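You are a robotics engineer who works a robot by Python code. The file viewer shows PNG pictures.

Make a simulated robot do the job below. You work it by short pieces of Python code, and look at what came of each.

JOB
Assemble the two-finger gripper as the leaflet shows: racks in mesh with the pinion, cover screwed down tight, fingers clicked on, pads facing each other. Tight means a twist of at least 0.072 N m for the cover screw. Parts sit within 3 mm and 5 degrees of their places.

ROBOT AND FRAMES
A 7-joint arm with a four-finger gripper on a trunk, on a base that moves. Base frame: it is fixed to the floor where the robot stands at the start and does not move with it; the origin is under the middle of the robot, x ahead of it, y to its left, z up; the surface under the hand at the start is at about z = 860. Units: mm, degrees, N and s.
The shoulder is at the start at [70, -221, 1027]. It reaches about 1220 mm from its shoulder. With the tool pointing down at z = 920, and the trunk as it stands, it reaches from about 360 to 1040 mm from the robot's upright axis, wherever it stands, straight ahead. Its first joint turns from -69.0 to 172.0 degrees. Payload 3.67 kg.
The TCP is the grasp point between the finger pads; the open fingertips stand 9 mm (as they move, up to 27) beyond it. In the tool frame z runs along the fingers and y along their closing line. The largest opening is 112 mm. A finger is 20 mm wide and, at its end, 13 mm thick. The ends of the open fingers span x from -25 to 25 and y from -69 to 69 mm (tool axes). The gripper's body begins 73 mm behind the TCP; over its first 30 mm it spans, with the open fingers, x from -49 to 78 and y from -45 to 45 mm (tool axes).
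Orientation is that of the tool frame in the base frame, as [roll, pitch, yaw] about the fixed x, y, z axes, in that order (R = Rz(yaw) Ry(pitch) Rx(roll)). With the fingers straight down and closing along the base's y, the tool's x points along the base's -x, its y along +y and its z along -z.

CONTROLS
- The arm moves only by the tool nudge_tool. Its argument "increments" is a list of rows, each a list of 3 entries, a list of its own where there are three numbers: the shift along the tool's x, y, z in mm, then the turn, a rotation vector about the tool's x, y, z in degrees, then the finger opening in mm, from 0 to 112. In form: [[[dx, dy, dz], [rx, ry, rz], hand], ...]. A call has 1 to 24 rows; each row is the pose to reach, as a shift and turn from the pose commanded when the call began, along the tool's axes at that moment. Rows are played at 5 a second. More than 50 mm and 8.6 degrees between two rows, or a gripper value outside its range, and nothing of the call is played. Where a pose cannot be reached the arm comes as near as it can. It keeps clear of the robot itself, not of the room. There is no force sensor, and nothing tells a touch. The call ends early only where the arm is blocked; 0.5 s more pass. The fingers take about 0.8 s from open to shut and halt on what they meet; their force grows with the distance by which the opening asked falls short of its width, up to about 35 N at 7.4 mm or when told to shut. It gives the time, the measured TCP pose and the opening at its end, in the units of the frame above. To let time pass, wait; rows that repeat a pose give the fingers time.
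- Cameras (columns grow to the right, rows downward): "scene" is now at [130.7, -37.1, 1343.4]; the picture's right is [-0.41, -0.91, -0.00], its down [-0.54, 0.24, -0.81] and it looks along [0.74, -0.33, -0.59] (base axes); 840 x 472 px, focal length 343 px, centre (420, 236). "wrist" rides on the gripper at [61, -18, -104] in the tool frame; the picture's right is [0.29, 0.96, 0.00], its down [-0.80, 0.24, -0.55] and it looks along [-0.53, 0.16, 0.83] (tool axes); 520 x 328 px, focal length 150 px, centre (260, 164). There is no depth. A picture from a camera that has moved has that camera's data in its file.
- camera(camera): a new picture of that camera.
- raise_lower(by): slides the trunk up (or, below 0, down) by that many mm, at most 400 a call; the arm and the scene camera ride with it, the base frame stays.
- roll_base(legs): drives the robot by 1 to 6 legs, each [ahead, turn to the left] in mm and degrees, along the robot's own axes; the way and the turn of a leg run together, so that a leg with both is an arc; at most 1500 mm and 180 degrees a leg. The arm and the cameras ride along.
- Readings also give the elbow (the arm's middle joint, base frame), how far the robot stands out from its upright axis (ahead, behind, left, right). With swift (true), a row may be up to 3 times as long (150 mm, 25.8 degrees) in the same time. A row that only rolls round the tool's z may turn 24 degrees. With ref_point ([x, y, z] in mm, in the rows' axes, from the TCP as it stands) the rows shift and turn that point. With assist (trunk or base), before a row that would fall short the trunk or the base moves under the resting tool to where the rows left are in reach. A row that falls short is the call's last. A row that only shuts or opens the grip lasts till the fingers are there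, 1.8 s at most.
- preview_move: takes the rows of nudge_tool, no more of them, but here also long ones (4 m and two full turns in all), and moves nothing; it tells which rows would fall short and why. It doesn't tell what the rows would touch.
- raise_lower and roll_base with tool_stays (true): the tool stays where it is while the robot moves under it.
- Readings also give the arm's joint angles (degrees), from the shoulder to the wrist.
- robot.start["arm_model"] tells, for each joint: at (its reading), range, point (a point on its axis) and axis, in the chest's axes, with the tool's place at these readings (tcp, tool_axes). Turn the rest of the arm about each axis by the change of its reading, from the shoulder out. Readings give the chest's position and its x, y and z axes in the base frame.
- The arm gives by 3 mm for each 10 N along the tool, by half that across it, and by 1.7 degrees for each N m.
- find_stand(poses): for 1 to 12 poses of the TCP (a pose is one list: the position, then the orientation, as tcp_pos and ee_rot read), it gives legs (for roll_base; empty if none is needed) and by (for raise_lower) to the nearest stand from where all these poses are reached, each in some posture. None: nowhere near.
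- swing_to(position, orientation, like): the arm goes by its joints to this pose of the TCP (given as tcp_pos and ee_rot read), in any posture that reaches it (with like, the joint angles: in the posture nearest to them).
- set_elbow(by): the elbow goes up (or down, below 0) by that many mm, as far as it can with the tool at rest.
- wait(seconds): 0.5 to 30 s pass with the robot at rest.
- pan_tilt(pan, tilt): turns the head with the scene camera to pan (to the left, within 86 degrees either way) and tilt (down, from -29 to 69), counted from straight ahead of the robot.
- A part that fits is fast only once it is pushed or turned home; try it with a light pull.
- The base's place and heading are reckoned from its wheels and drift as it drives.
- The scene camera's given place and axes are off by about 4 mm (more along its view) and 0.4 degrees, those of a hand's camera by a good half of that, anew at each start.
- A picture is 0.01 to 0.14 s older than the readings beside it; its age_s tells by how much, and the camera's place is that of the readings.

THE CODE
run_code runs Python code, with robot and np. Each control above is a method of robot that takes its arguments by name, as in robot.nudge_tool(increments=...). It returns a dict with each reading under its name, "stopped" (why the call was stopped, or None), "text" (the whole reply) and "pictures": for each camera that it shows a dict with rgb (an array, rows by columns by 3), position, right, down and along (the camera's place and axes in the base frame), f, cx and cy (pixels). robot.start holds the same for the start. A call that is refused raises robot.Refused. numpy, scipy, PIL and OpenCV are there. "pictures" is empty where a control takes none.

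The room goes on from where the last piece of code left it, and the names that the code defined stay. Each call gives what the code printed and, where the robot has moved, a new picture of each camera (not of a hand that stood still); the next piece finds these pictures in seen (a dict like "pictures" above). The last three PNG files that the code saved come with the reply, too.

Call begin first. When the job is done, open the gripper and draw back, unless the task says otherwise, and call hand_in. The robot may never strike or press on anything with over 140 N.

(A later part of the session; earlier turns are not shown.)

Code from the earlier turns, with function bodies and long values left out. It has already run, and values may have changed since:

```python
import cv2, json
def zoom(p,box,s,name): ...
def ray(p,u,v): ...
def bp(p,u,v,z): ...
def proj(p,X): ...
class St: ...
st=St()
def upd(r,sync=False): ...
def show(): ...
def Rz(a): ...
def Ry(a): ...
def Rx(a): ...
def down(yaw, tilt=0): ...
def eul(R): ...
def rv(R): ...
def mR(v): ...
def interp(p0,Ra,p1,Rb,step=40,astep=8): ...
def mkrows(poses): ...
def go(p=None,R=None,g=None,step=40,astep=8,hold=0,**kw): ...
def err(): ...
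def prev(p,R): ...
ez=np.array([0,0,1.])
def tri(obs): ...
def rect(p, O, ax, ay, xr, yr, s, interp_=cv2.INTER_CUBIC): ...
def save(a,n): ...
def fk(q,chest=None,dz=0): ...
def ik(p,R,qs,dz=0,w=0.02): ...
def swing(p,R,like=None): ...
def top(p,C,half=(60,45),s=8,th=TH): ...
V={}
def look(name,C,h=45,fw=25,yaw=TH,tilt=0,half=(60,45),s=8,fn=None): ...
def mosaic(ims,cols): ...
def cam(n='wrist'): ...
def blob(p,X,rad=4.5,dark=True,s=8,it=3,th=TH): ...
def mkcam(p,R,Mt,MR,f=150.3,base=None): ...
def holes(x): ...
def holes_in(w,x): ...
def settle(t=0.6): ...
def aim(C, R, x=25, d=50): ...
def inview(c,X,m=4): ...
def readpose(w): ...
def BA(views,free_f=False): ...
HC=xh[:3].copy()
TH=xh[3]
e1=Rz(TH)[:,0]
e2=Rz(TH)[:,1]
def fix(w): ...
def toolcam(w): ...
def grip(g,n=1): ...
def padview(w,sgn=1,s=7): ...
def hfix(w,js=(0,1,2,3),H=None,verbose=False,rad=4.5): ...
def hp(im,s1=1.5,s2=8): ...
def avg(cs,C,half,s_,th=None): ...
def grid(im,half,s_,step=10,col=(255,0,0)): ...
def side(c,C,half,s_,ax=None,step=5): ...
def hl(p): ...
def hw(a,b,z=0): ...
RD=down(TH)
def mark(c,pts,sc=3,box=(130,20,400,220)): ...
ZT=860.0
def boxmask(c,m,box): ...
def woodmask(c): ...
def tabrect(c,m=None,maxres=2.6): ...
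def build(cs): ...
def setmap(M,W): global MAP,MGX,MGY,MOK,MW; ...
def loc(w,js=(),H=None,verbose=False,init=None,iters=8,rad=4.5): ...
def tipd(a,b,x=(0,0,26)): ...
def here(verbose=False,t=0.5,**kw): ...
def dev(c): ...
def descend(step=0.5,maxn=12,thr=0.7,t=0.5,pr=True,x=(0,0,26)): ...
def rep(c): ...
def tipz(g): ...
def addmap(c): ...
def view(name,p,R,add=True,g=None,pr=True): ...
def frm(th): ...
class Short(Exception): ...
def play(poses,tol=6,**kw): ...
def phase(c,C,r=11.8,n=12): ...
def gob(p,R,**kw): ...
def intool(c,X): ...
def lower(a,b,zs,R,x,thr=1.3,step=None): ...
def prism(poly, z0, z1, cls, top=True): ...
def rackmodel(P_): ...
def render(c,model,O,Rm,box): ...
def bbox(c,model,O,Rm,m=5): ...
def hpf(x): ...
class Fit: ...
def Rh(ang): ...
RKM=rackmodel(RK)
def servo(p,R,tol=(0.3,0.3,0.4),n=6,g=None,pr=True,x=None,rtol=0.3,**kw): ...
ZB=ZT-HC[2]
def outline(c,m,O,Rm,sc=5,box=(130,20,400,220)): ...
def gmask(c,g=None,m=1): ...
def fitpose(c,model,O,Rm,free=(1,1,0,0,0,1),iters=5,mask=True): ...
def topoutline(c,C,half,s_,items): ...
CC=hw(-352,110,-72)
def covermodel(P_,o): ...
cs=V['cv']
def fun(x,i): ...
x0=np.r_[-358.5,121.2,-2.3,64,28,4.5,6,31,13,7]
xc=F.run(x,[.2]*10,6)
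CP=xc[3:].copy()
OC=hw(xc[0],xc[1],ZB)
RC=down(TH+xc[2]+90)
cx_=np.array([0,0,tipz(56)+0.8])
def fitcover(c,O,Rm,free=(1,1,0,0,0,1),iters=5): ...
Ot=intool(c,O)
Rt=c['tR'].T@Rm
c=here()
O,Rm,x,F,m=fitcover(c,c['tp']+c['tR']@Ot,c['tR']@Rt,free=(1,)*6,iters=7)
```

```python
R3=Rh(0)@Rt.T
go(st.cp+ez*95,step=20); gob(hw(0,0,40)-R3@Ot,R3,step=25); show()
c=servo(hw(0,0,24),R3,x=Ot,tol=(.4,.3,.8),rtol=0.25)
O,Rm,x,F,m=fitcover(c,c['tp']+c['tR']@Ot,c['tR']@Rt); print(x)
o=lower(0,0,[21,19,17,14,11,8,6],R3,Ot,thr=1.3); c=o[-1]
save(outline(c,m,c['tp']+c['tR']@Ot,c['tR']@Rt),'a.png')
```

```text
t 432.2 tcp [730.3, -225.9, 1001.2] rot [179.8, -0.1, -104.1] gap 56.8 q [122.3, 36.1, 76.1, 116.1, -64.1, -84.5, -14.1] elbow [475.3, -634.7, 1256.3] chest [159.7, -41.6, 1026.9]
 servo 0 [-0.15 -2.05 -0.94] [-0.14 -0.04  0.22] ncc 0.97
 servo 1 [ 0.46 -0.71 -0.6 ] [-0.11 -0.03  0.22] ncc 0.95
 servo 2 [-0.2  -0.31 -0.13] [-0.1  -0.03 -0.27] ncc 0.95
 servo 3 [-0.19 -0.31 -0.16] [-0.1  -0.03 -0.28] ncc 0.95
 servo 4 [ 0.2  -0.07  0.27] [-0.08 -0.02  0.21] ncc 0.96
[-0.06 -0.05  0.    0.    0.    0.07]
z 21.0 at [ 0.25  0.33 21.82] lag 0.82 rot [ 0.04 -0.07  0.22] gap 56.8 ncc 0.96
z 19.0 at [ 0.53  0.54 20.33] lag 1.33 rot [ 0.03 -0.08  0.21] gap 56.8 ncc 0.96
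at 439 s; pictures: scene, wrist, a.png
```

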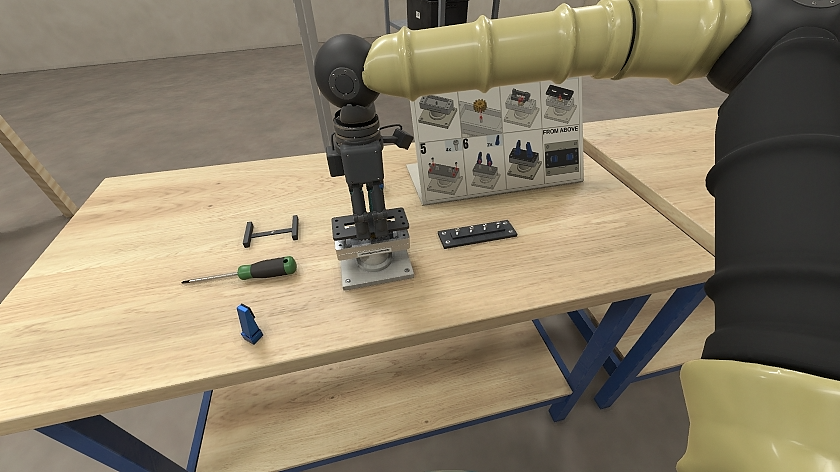

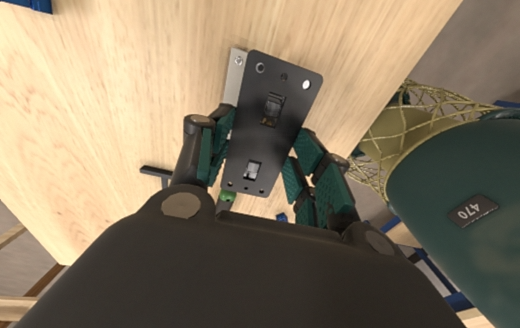

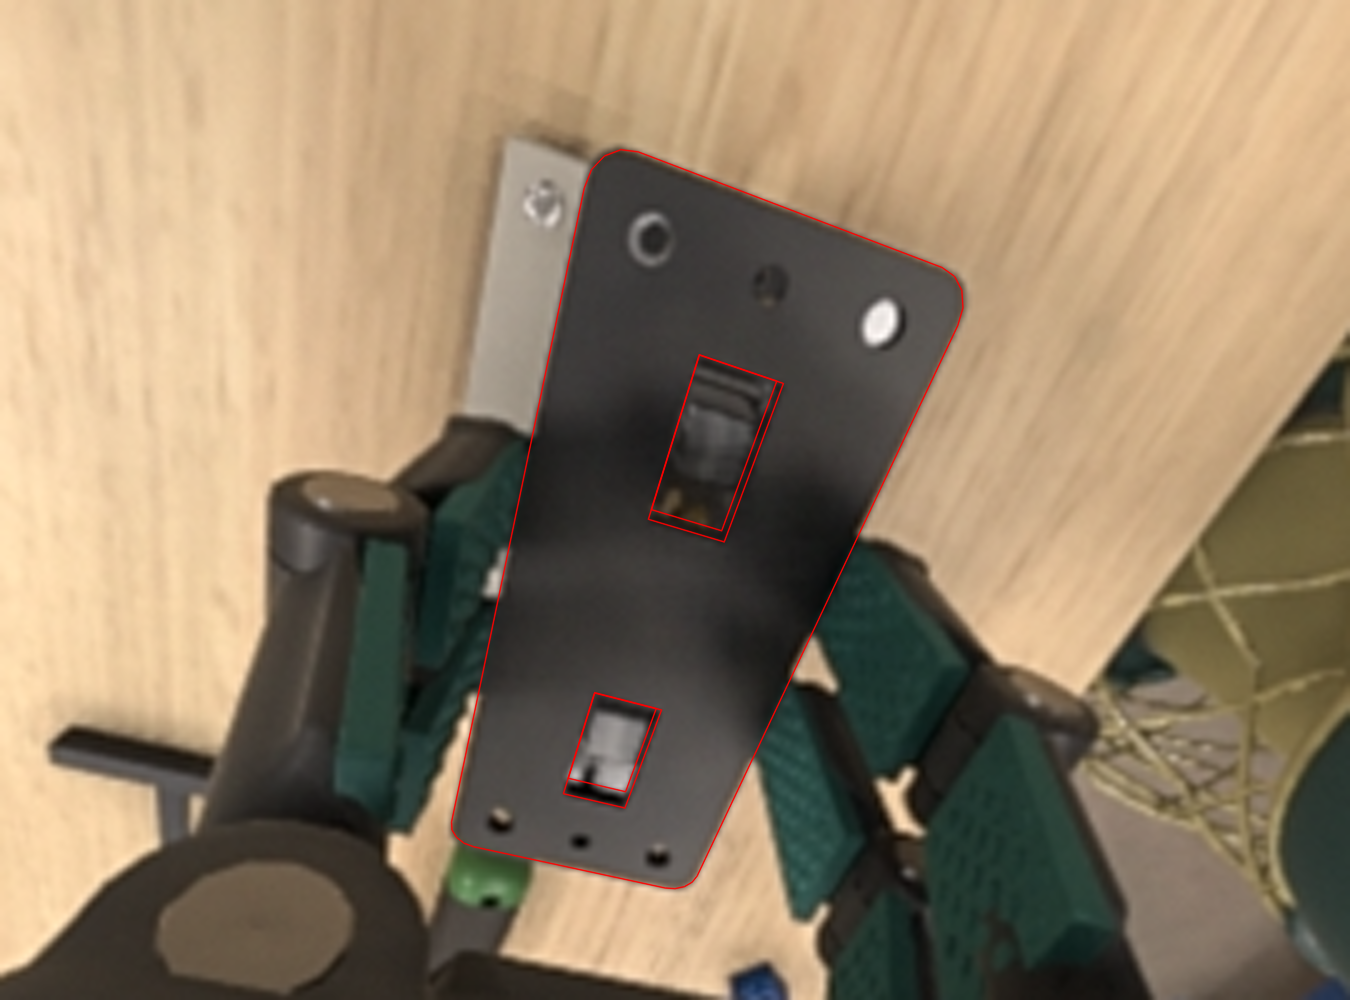

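```python
st.b=st.b+(-e2*0.3+e1*0.35+ez*0.8)
def lower(a,b,zs,R,x,thr=1.3,gain=0.25):
    out=[]
    for z in zs:
        gob(hw(a,b,z)-R@x,R); c=here(); q=hl(c['tp']+c['tR']@x); out.append(c)
        print('z %.1f'%z,'at',q,'lag %.2f'%(q[2]-z),'rot',Rz(TH-90).T@rv(c['tR']@R.T),'gap',st.gap,'ncc %.2f'%c['ncc'])
        st.b=st.b+gain*(-e2*(q[0]-a)+e1*(q[1]-b))
        if q[2]-z>thr: break
    return out
o=lower(0,0,[19,17.5,16,13,10,7.5,5.5],R3,Ot,thr=1.3); c=o[-1]
O,Rm,x,F,m=fitcover(c,c['tp']+c['tR']@Ot,c['tR']@Rt); print(x,hl(O),eul(Rh(0).T@Rm))
save(outline(c,m,c['tp']+c['tR']@Ot,c['tR']@Rt),'a.png')
```

```text
z 19.0 at [ 0.09  0.32 19.16] lag 0.16 rot [ 0.04 -0.06  0.23] gap 56.8 ncc 0.96
z 17.5 at [ 0.22 -0.45 17.62] lag 0.12 rot [ 0.04 -0.07  0.23] gap 56.8 ncc 0.95
z 16.0 at [ 0.56 -0.23 16.07] lag 0.07 rot [ 0.04 -0.07  0.22] gap 56.8 ncc 0.95
z 13.0 at [ 0.12 -0.42 13.37] lag 0.37 rot [ 0.06 -0.02  0.21] gap 56.8 ncc 0.91
z 10.0 at [-0.24  0.25 10.05] lag 0.05 rot [ 0.04 -0.08  0.22] gap 56.8 ncc 0.95
z 7.5 at [0.17 0.52 7.5 ] lag -0.00 rot [ 0.05 -0.07  0.22] gap 56.8 ncc 0.93
z 5.5 at [ 0.25 -0.19  5.9 ] lag 0.40 rot [ 0.04 -0.07  0.22] gap 56.8 ncc 0.96
[-0.01  0.01  0.    0.    0.    0.03] [ 0.24 -0.19  5.9 ] [ 0.04 -0.07  0.24]
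at 446 s; pictures: scene, wrist, a.png
```

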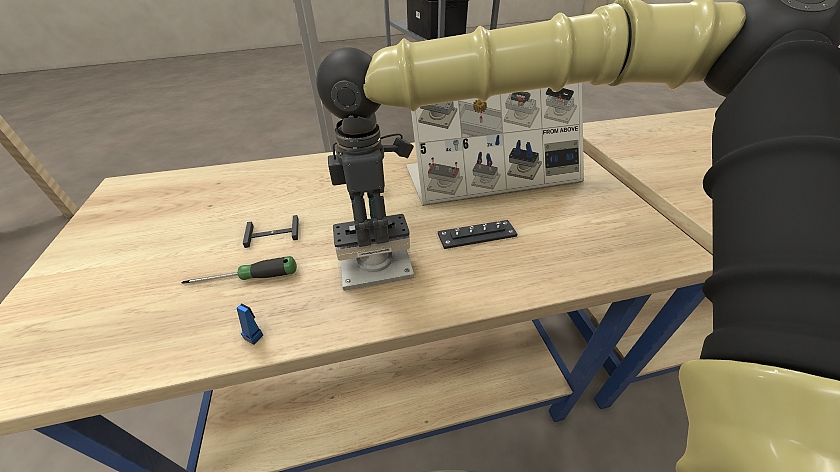

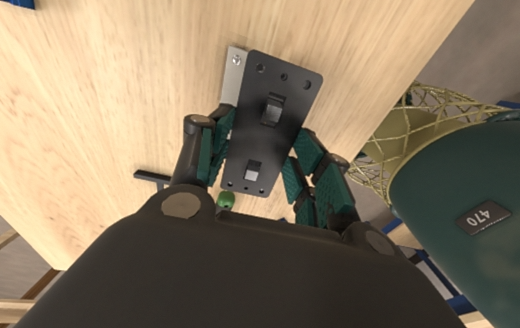

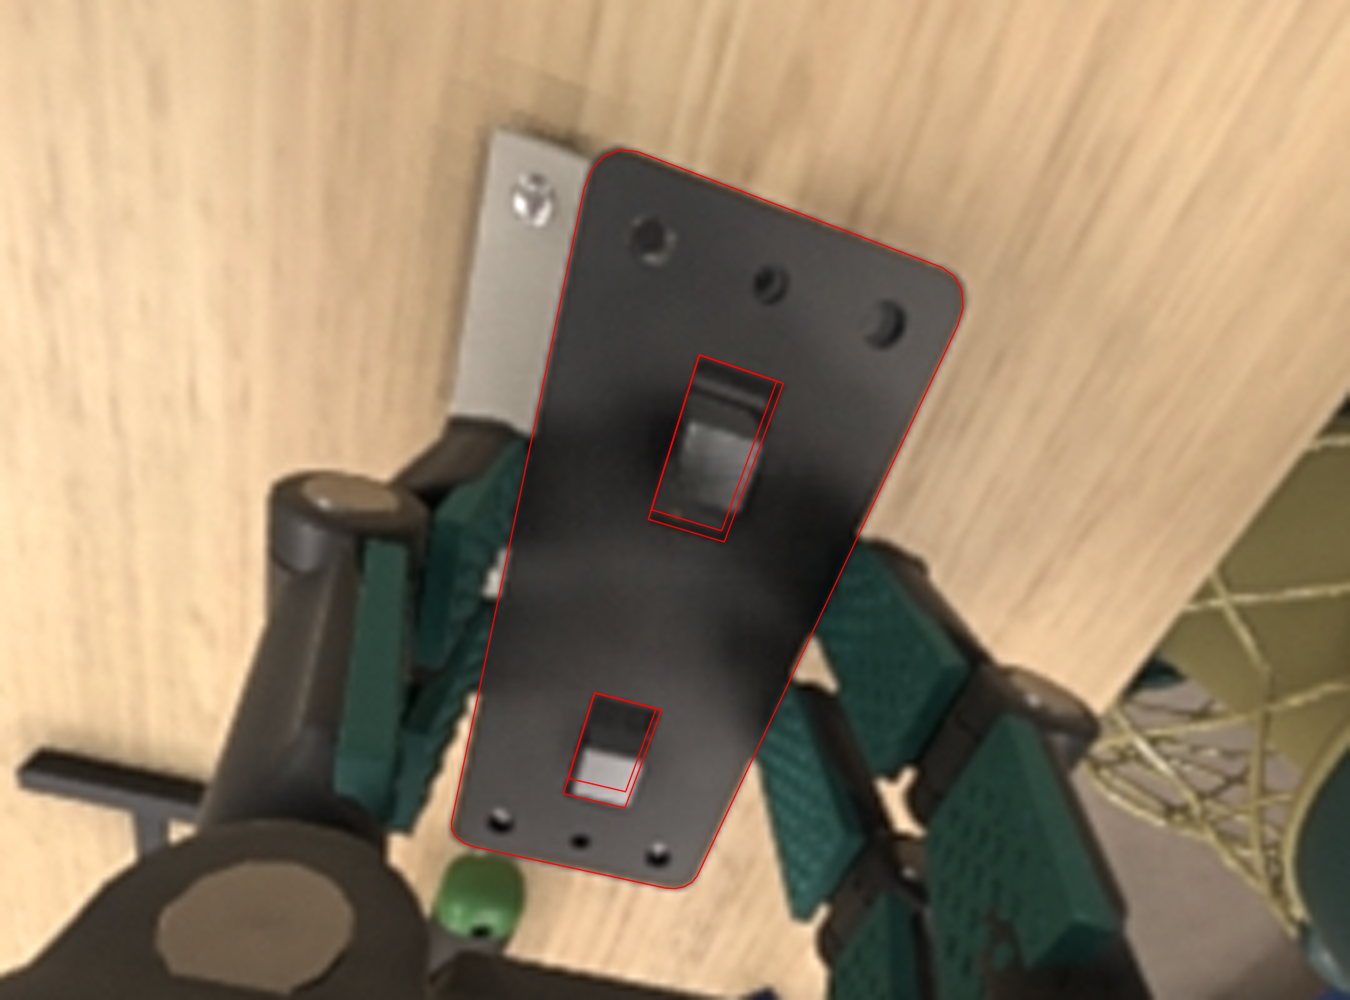

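```python
o=lower(0,0,[4.5,3.5,2.5,1.5,0.5,-0.5,-1.3],R3,Ot,thr=1.2); c=o[-1]
O,Rm,x,F,m=fitcover(c,c['tp']+c['tR']@Ot,c['tR']@Rt); print(x,hl(O),eul(Rh(0).T@Rm))
O,Rm,x,F,m=fitcover(c,c['tp']+c['tR']@Ot,c['tR']@Rt,free=(1,)*6,iters=7); print(x,hl(O),eul(Rh(0).T@Rm))
save(outline(c,m,c['tp']+c['tR']@Ot,c['tR']@Rt),'a.png')
```

```text
z 4.5 at [-0.37  0.26  4.36] lag -0.14 rot [ 0.04 -0.07  0.22] gap 56.8 ncc 0.94
z 3.5 at [0.03 0.34 3.95] lag 0.45 rot [ 0.02 -0.13  0.16] gap 56.8 ncc 0.95
z 2.5 at [-0.15 -0.11  2.55] lag 0.05 rot [ 0.06 -0.18  0.21] gap 56.8 ncc 0.95
z 1.5 at [-0.01 -0.43  2.04] lag 0.54 rot [ 0.11 -0.06  0.06] gap 56.8 ncc 0.96
z 0.5 at [-0.13 -0.39  0.61] lag 0.11 rot [ 0.12 -0.13 -0.01] gap 56.8 ncc 0.94
z -0.5 at [-0.19 -0.15  0.32] lag 0.82 rot [-0.03  0.01  0.18] gap 56.8 ncc 0.96
z -1.3 at [ 0.09 -0.36  0.31] lag 1.61 rot [-0.05  0.05  0.01] gap 56.8 ncc 0.92
[-0.01  0.02  0.    0.    0.    0.01] [ 0.08 -0.34  0.31] [-0.05  0.05  0.03]
[ 0.03 -0.06 -0.57 -1.11 -1.    0.03] [ 0.12 -0.42 -0.25] [-1.16 -0.96  0.05]
at 453 s; pictures: scene, wrist, a.png
```

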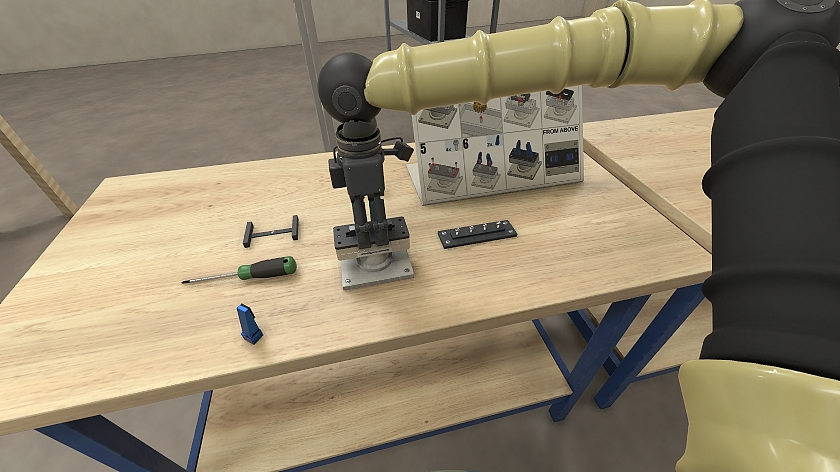

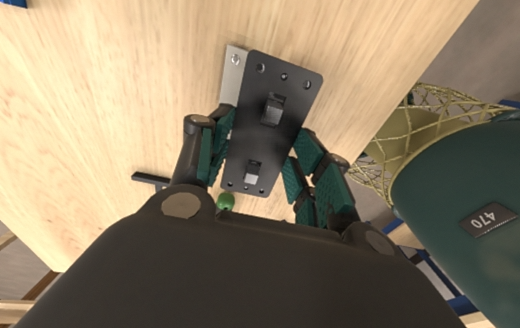

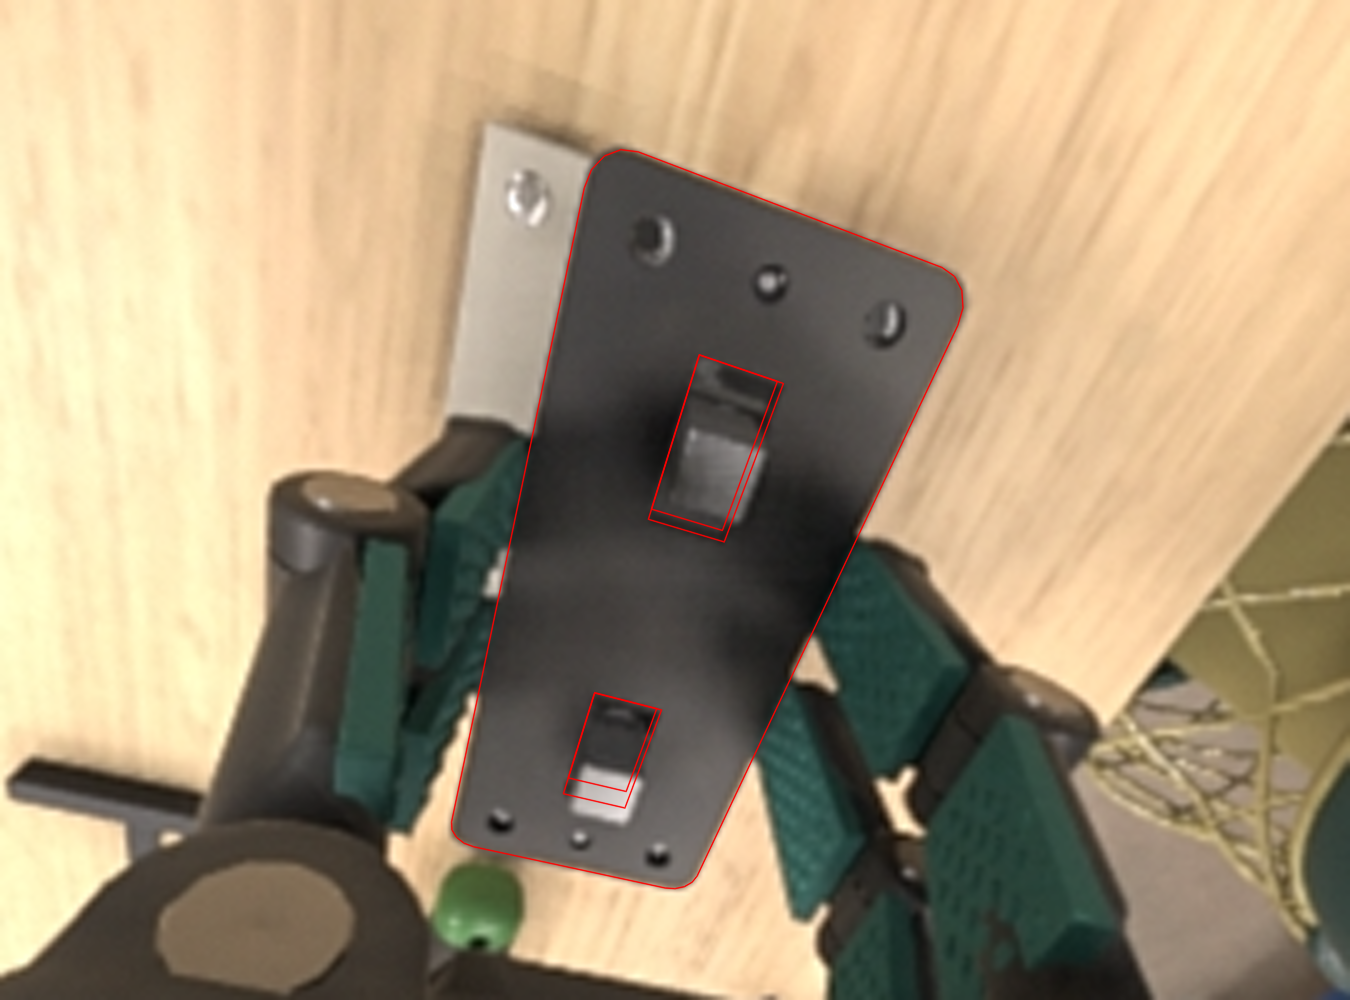

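```python
grip(72); settle(0.5); go(st.cp+ez*45,step=12); grip(112)
V['cv2']=[]
for yaw,tilt,roll,x,d in [(90,0,0,30,65),(0,0,0,45,55),(0,32,0,15,55),(0,0,-22,25,65)]:
    R=down(TH+yaw,tilt)@Rx(roll); view('cv2',aim(HC,R,x,d),R,add=False)
cs=V['cv2']
save(np.vstack([grid(top(c,HC+ez*5.3,(70,32),6),(70,32),6,10) for c in cs[:2]]+[side(cs[2],HC-e1*28.3,(70,25),6,-e2)]),'a.png')
go(hw(100,0,60),RD)
V['sc2']=[]
for yaw,tilt,roll,x,d in [(0,0,0,55,45),(90,0,0,40,60),(90,30,0,20,55),(60,-20,0,25,60),(20,25,0,20,55)]:
    R=down(TH+yaw,tilt)@Rx(roll); view('sc2',aim(hw(220,30.5,-52),R,x,d),R)
cs=V['sc']+V['sc2']
save(np.vstack([grid(avg(cs,hw(220,30.5,z),(55,8),13),(55,8),13,5) for z in (-54,-53,-52,-51,-50)]),'b.png')
```

```text
cv2 dev [-0.46 -1.63 -2.03] [ 0.15 -0.06 -0.49] d [ 0.71 -0.79 -0.22] sd [0.09 0.14 0.08] ncc 0.85 [121.8, 32.7, 76.5, 114.8, -64.1, -83.4, -11.5]
cv2 dev [ 0.21 -1.62 -2.13] [ 0.02 -0.04 -0.34] d [ 0.55 -0.18 -0.64] sd [0.12 0.15 0.07] ncc 0.86 [130.8, 31.1, 61.9, 110.8, -58.8, -75.3, 67.8]
cv2 dev [-0.35 -1.98 -1.98] [ 0.16  0.12 -0.09] d [-0.51 -0.   -0.83] sd [0.17 0.21 0.15] ncc 0.96 [142.1, 31.6, 57.3, 134.1, -92.6, -63.0, 98.8]
cv2 dev [-0.79 -1.97 -2.9 ] [ 0.36  0.   -0.48] d [-0.16 -0.74  0.55] sd [0.15 0.17 0.1 ] ncc 0.95 [127.8, 45.2, 65.2, 117.6, -55.8, -61.8, 62.7]
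sc2 dev [ 1.6  -1.94 -0.74] [ 0.1   0.01 -0.37] d [ 0.   -0.71 -0.35] sd [0.13 0.19 0.12] ncc 0.92 [130.0, 50.8, 53.0, 111.3, -68.8, -78.0, 51.1]
sc2 dev [ 0.3  -2.26 -1.5 ] [ 0.26  0.07 -0.28] d [-0.23  0.48 -0.27] sd [0.1  0.17 0.09] ncc 0.93 [126.7, 52.8, 62.1, 118.8, -70.3, -82.1, -29.9]
sc2 dev [-0.29 -3.01 -2.18] [ 0.32 -0.1  -0.21] d [-0.38 -0.03  0.81] sd [0.12 0.18 0.09] ncc 0.95 [120.9, 69.7, 66.1, 116.9, -56.7, -69.0, -48.3]
sc2 dev [ 0.04 -2.18 -1.21] [ 0.39  0.03 -0.17] d [-1.18  0.31 -0.18] sd [0.09 0.15 0.12] ncc 0.96 [126.8, 40.8, 55.7, 110.7, -67.4, -93.5, -0.9]
sc2 dev [-0.6  -2.82 -1.37] [ 0.29  0.07 -0.4 ] d [-0.01 -0.64 -0.3 ] sd [0.09 0.15 0.09] ncc 0.95 [134.2, 66.4, 55.3, 131.1, -90.8, -65.6, 44.3]
at 479 s; pictures: scene, wrist, a.png, b.png
```

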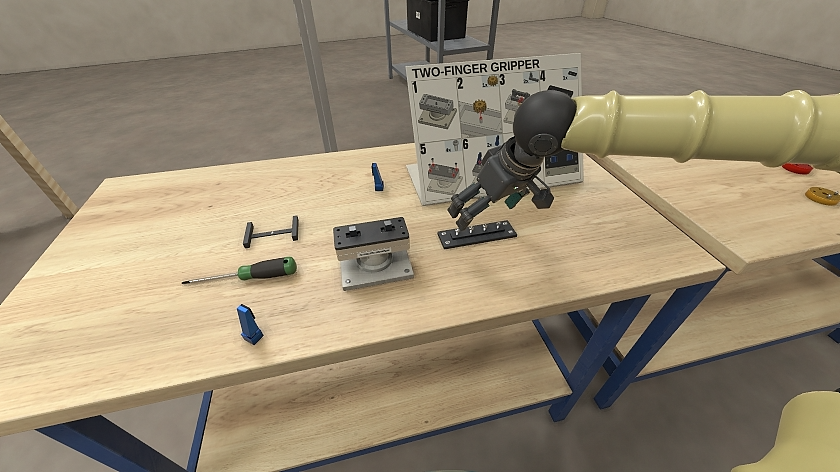

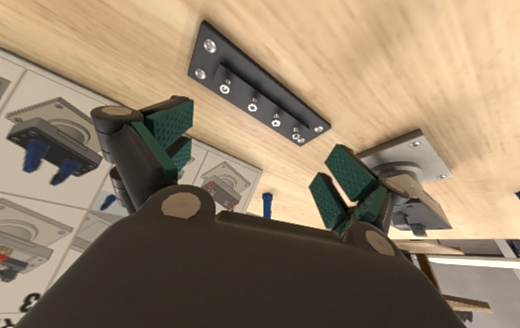

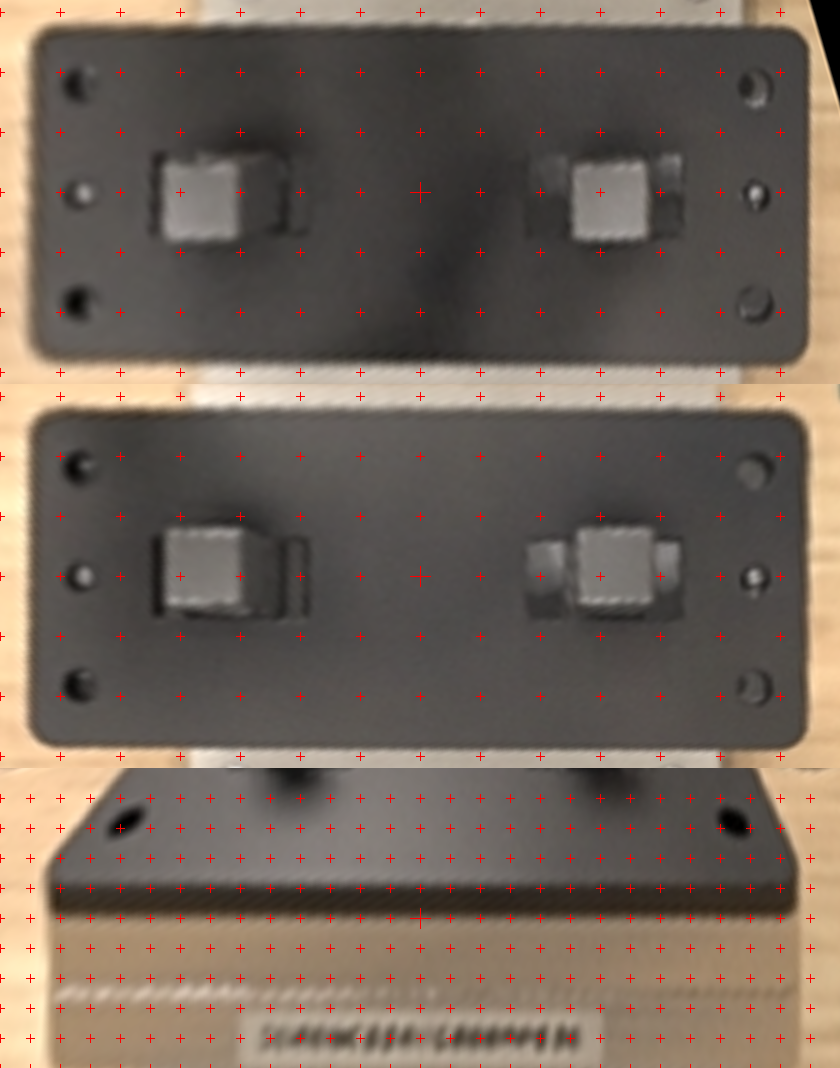

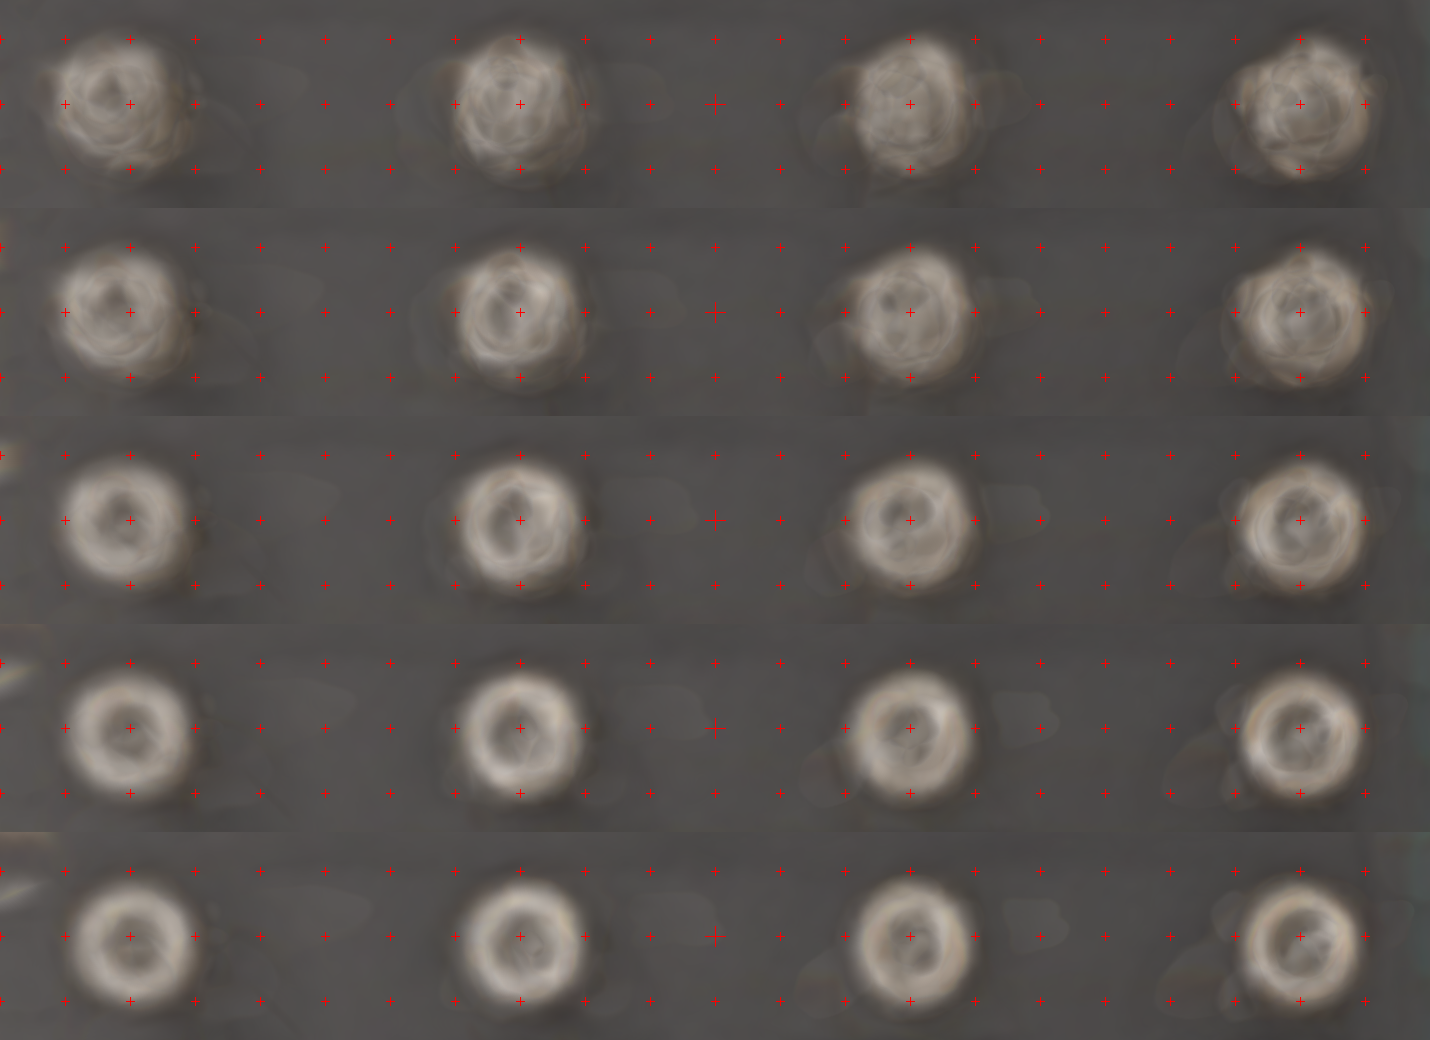

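```python
SP=[hw(a,29.9,-50.6) for a in (175.1,205.1,235.1,265.1)]
go(hw(200,30,10),RD,g=17)
sx=np.array([15,0,tipz(9)-4.6])   # head top in the tool frame
def picks(i):
    gob(SP[i]+ez*25-RD@sx,RD,g=17)
    c=servo(SP[i]+ez*8,RD,x=sx,tol=(.6,.6,.8))
    c=servo(SP[i],RD,x=sx,tol=(.35,.5,.45),step=4)
    return c
c=picks(0)
def ring(c,C,r,n=24): return [C+r*(e1*np.cos(t)+e2*np.sin(t)) for t in np.arange(n)*2*np.pi/n]
def zoomed(c,C,lines=(),sc=16,h=22):
    u,v=proj(c,C); box=(int(u)-h,int(v)-h,int(u)+h,int(v)+h); im=mark(c,[C],sc,box)
    for l in lines: cv2.polylines(im,[np.round(((proj(c,np.array(l))-box[:2])*sc-0.5)*16).astype(np.int32)],True,(255,0,0),1,cv2.LINE_AA,shift=4)
    return im
im0=zoomed(c,SP[0],[ring(c,SP[0],4.6)])
grip(0); c=here(); print('gap',st.gap); sxt=intool(c,SP[0]); print(sxt)
save(np.hstack([im0,zoomed(c,SP[0],[ring(c,SP[0],4.6)])]),'a.png')
```

```text
servo 0 [-0.96 -1.47  0.88] [0.05 0.14 0.07] ncc 0.95
 servo 1 [-0.23 -0.28  0.43] [0.04 0.13 0.07] ncc 0.95
 servo 0 [ 0.35  0.06 -0.54] [0.05 0.09 0.07] ncc 0.95
 servo 1 [ 0.35  0.05 -0.54] [0.05 0.09 0.07] ncc 0.95
 servo 2 [ 0.35  0.05 -0.56] [0.05 0.09 0.08] ncc 0.95
 servo 3 [-0.22  0.47  0.18] [0.05 0.13 0.07] ncc 0.95
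gap 8.7
[15.57  0.28 22.25]
at 488 s; pictures: scene, wrist, a.png
```

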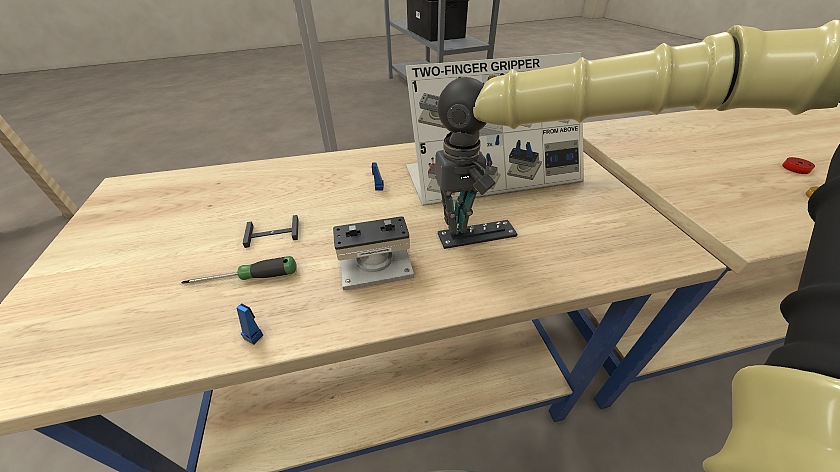

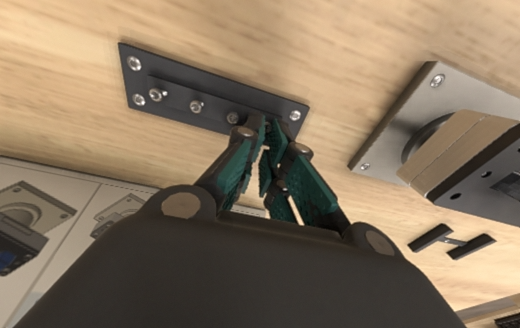

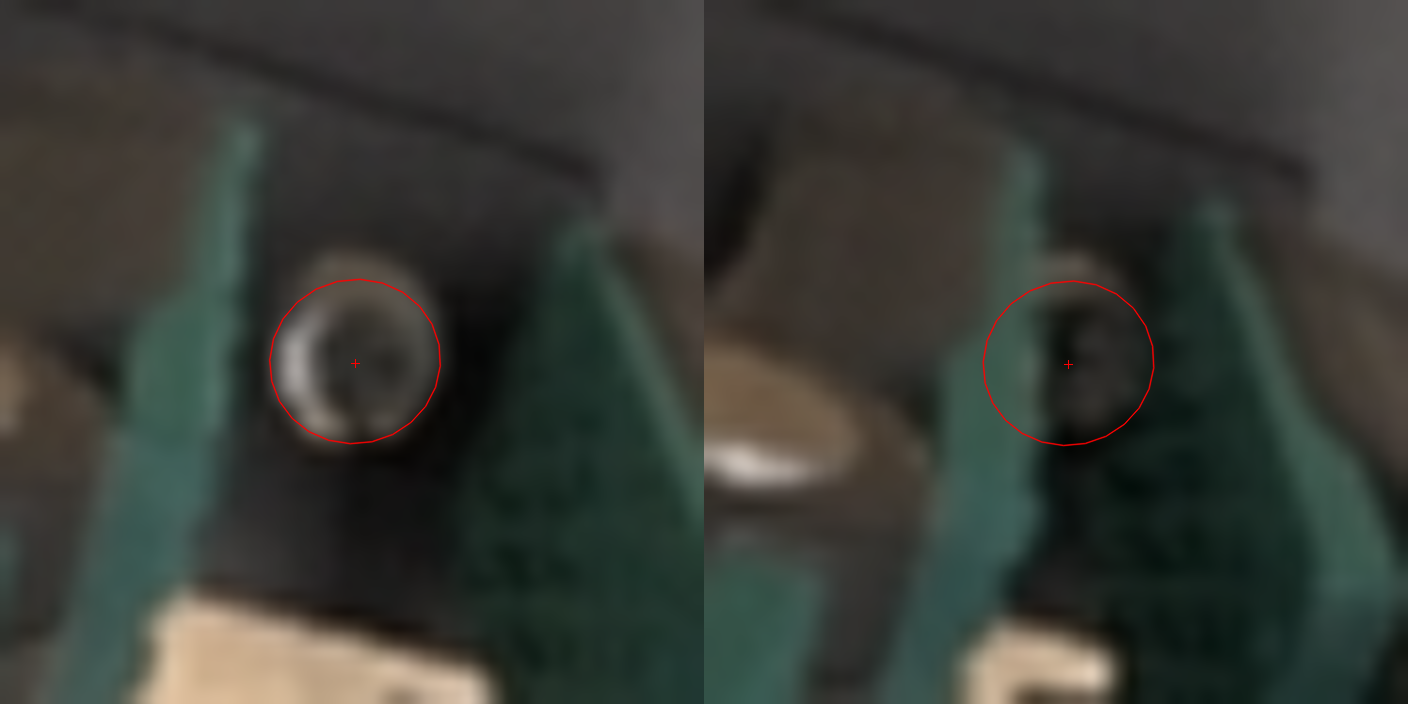

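```python
go(st.cp+ez*14,step=3); go(st.cp+ez*25); go(st.cp-e1*90); c=here(); print('gap',st.gap)
T=lambda c,x:c['tp']+c['tR']@np.array(x,float)
def shank(c,x,L=14): 
    return [ring(c,T(c,x),4.6),ring(c,T(c,x+[0,0,3.7]),4.6),ring(c,T(c,x+[0,0,3.7+L]),2.4)]
save(np.hstack([zoomed(c,T(c,sxt),shank(c,sxt)),zoomed(c,T(c,sxt))]),'a.png')
s_=cam('scene'); u,v=proj(s_,T(c,sxt)); zoom(s_,(int(u)-30,int(v)-35,int(u)+30,int(v)+25),14,'b.png')
```

```text
gap 8.7
at 492 s; pictures: scene, wrist, a.png, b.png
```

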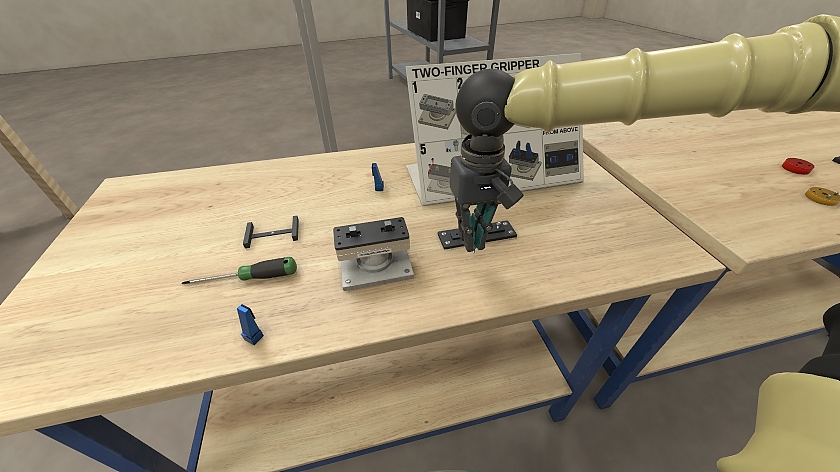

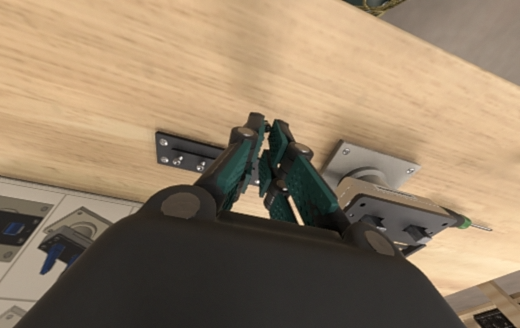

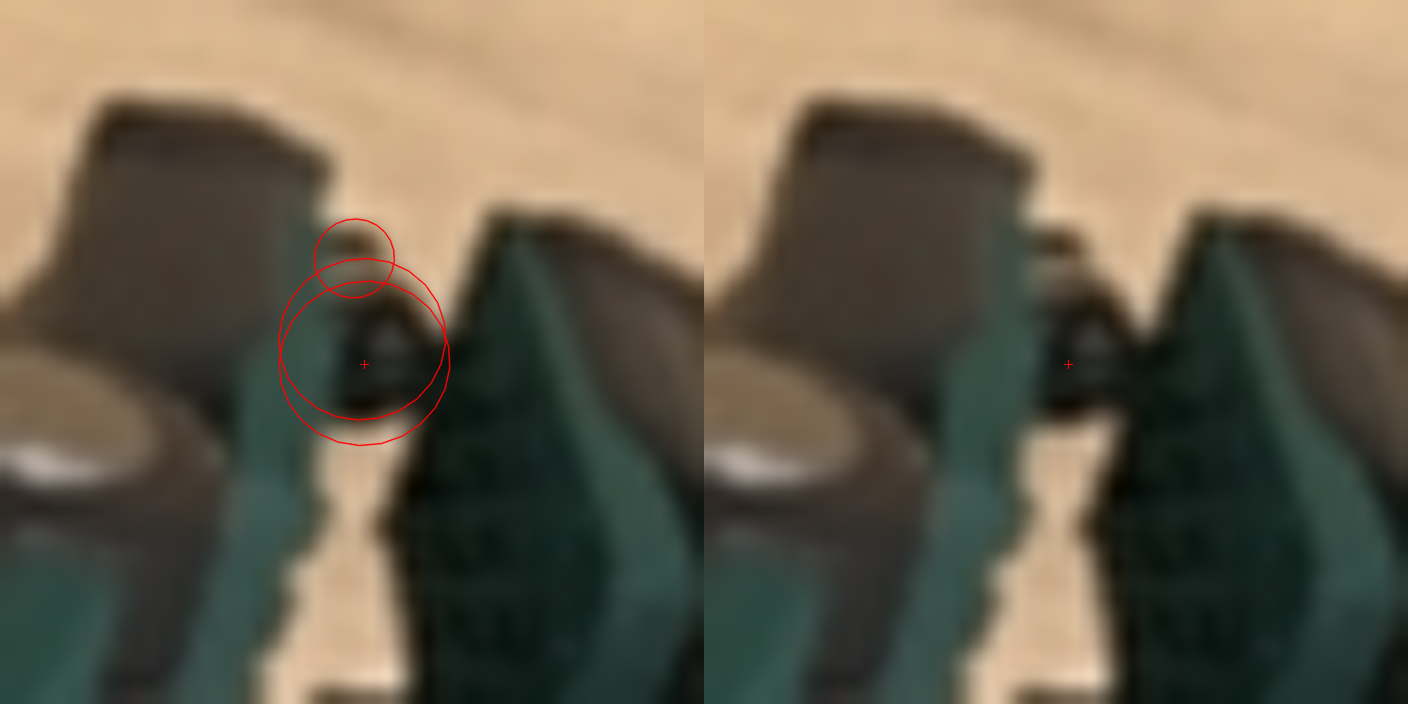

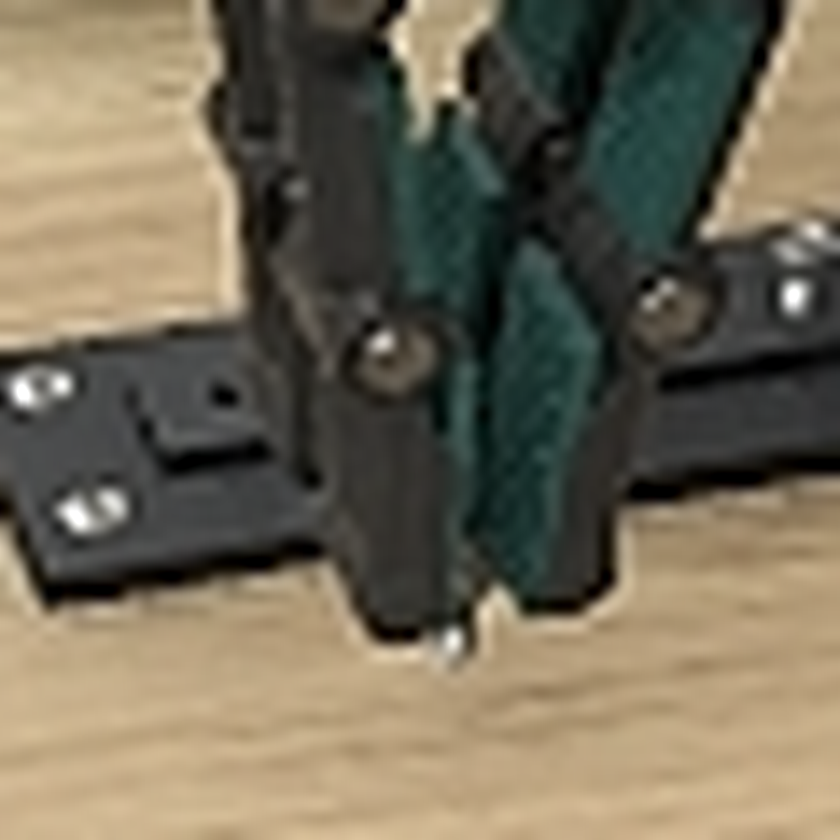

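```python
stip=np.array([15.55,0.1,38.0])
R4=down(TH+62)
go(hw(170,-50,85)); gob(hw(56,17.85,30)-R4@stip,R4,step=30); show()
c=servo(hw(56,17.85,13),R4,x=stip,tol=(.4,.4,.7))
c=servo(hw(56,17.85,9),R4,x=stip,tol=(.3,.3,.7))
im0=zoomed(c,T(c,sxt),[ring(c,hw(56,17.8,5.3),3)])
o=lower(56,17.85,[7.5,6.3,5,4,3,2,1,0,-1,-2,-3],R4,stip,thr=1.2); c=o[-1]
save(np.hstack([im0,zoomed(c,T(c,sxt),[ring(c,hw(56,17.8,5.3),3)])]),'a.png')
```

```text
t 494.4 tcp [746.8, -273.4, 1003.5] rot [179.8, 0.2, -132.3] gap 8.7 q [126.2, 38.6, 69.8, 114.1, -63.0, -82.5, 7.2] elbow [446.9, -647.0, 1271.1] chest [159.3, -40.5, 1026.9]
 servo 0 [-0.78  0.38 -0.53] [0.2  0.09 0.08] ncc 0.96
 servo 1 [-0.31  0.7   0.09] [0.18 0.09 0.08] ncc 0.96
 servo 2 [-0.38  0.7   0.06] [0.17 0.1  0.08] ncc 0.96
 servo 3 [-0.38  0.7   0.06] [0.18 0.1  0.08] ncc 0.95
 servo 4 [-0.14 -0.09 -0.18] [0.2  0.09 0.07] ncc 0.96
 servo 0 [0.22 0.09 0.56] [0.2  0.09 0.07] ncc 0.96
z 7.5 at [55.59 17.5   7.66] lag 0.16 rot [-0.13  0.18  0.08] gap 8.7 ncc 0.96
z 6.3 at [56.34 17.87  6.19] lag -0.11 rot [-0.13  0.17  0.08] gap 8.7 ncc 0.96
z 5.0 at [55.82 17.61  4.57] lag -0.43 rot [-0.14  0.17  0.07] gap 8.7 ncc 0.96
z 4.0 at [56.25 17.83  4.3 ] lag 0.30 rot [-0.14  0.18  0.07] gap 8.7 ncc 0.96
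z 3.0 at [55.6  18.21  3.06] lag 0.06 rot [-0.13  0.17  0.08] gap 8.7 ncc 0.96
z 2.0 at [56.05 17.97  1.64] lag -0.36 rot [-0.13  0.18  0.08] gap 8.7 ncc 0.96
z 1.0 at [56.41 18.15  0.38] lag -0.62 rot [-0.13  0.17  0.08] gap 8.7 ncc 0.96
z 0.0 at [56.4  18.17  0.4 ] lag 0.40 rot [-0.13  0.16  0.08] gap 8.7 ncc 0.96
z -1.0 at [55.89 17.85 -1.18] lag -0.18 rot [-0.13  0.17  0.08] gap 8.7 ncc 0.96
z -2.0 at [55.9  17.84 -1.17] lag 0.83 rot [-0.13  0.17  0.08] gap 8.7 ncc 0.96
z -3.0 at [55.93 17.68 -2.48] lag 0.52 rot [-0.15  0.23  0.04] gap 8.7 ncc 0.96
at 511 s; pictures: scene, wrist, a.png
```

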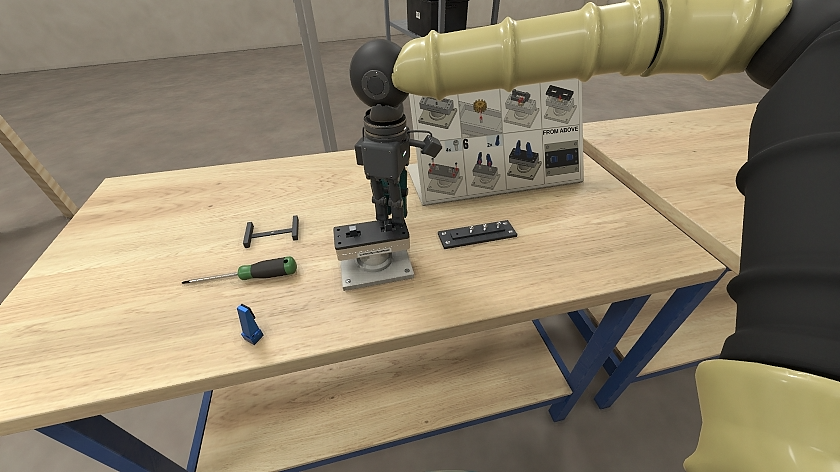

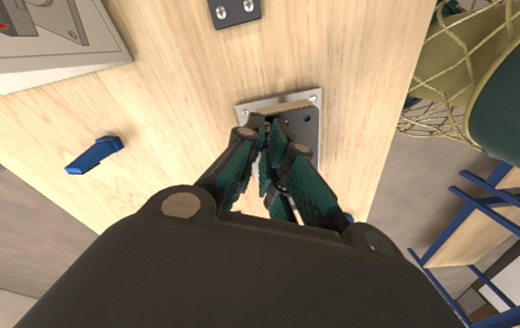

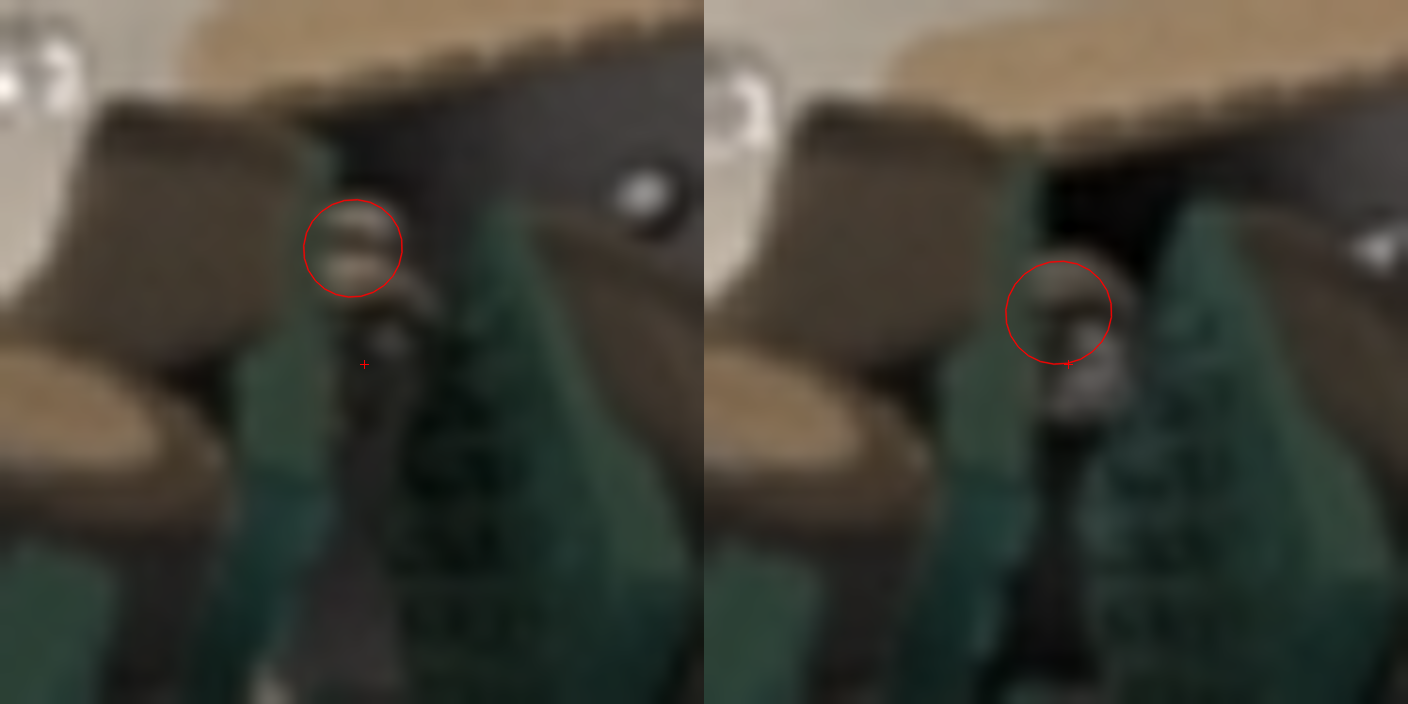

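```python
o=lower(56,17.85,[-3.8,-4.6,-5.4],R4,stip,thr=1.2); c=o[-1]
print('fingertips above cover',hl(c['tp'])[2]-tipz(8.7)-5.3)
save(zoomed(c,T(c,sxt),[ring(c,hw(56,17.8,5.3),3)]),'a.png')
```

```text
z -3.8 at [55.94 17.71 -2.47] lag 1.33 rot [-0.05  0.17  0.09] gap 8.7 ncc 0.95
fingertips above cover 3.5085250976232105
at 512 s; pictures: scene, wrist, a.png
```

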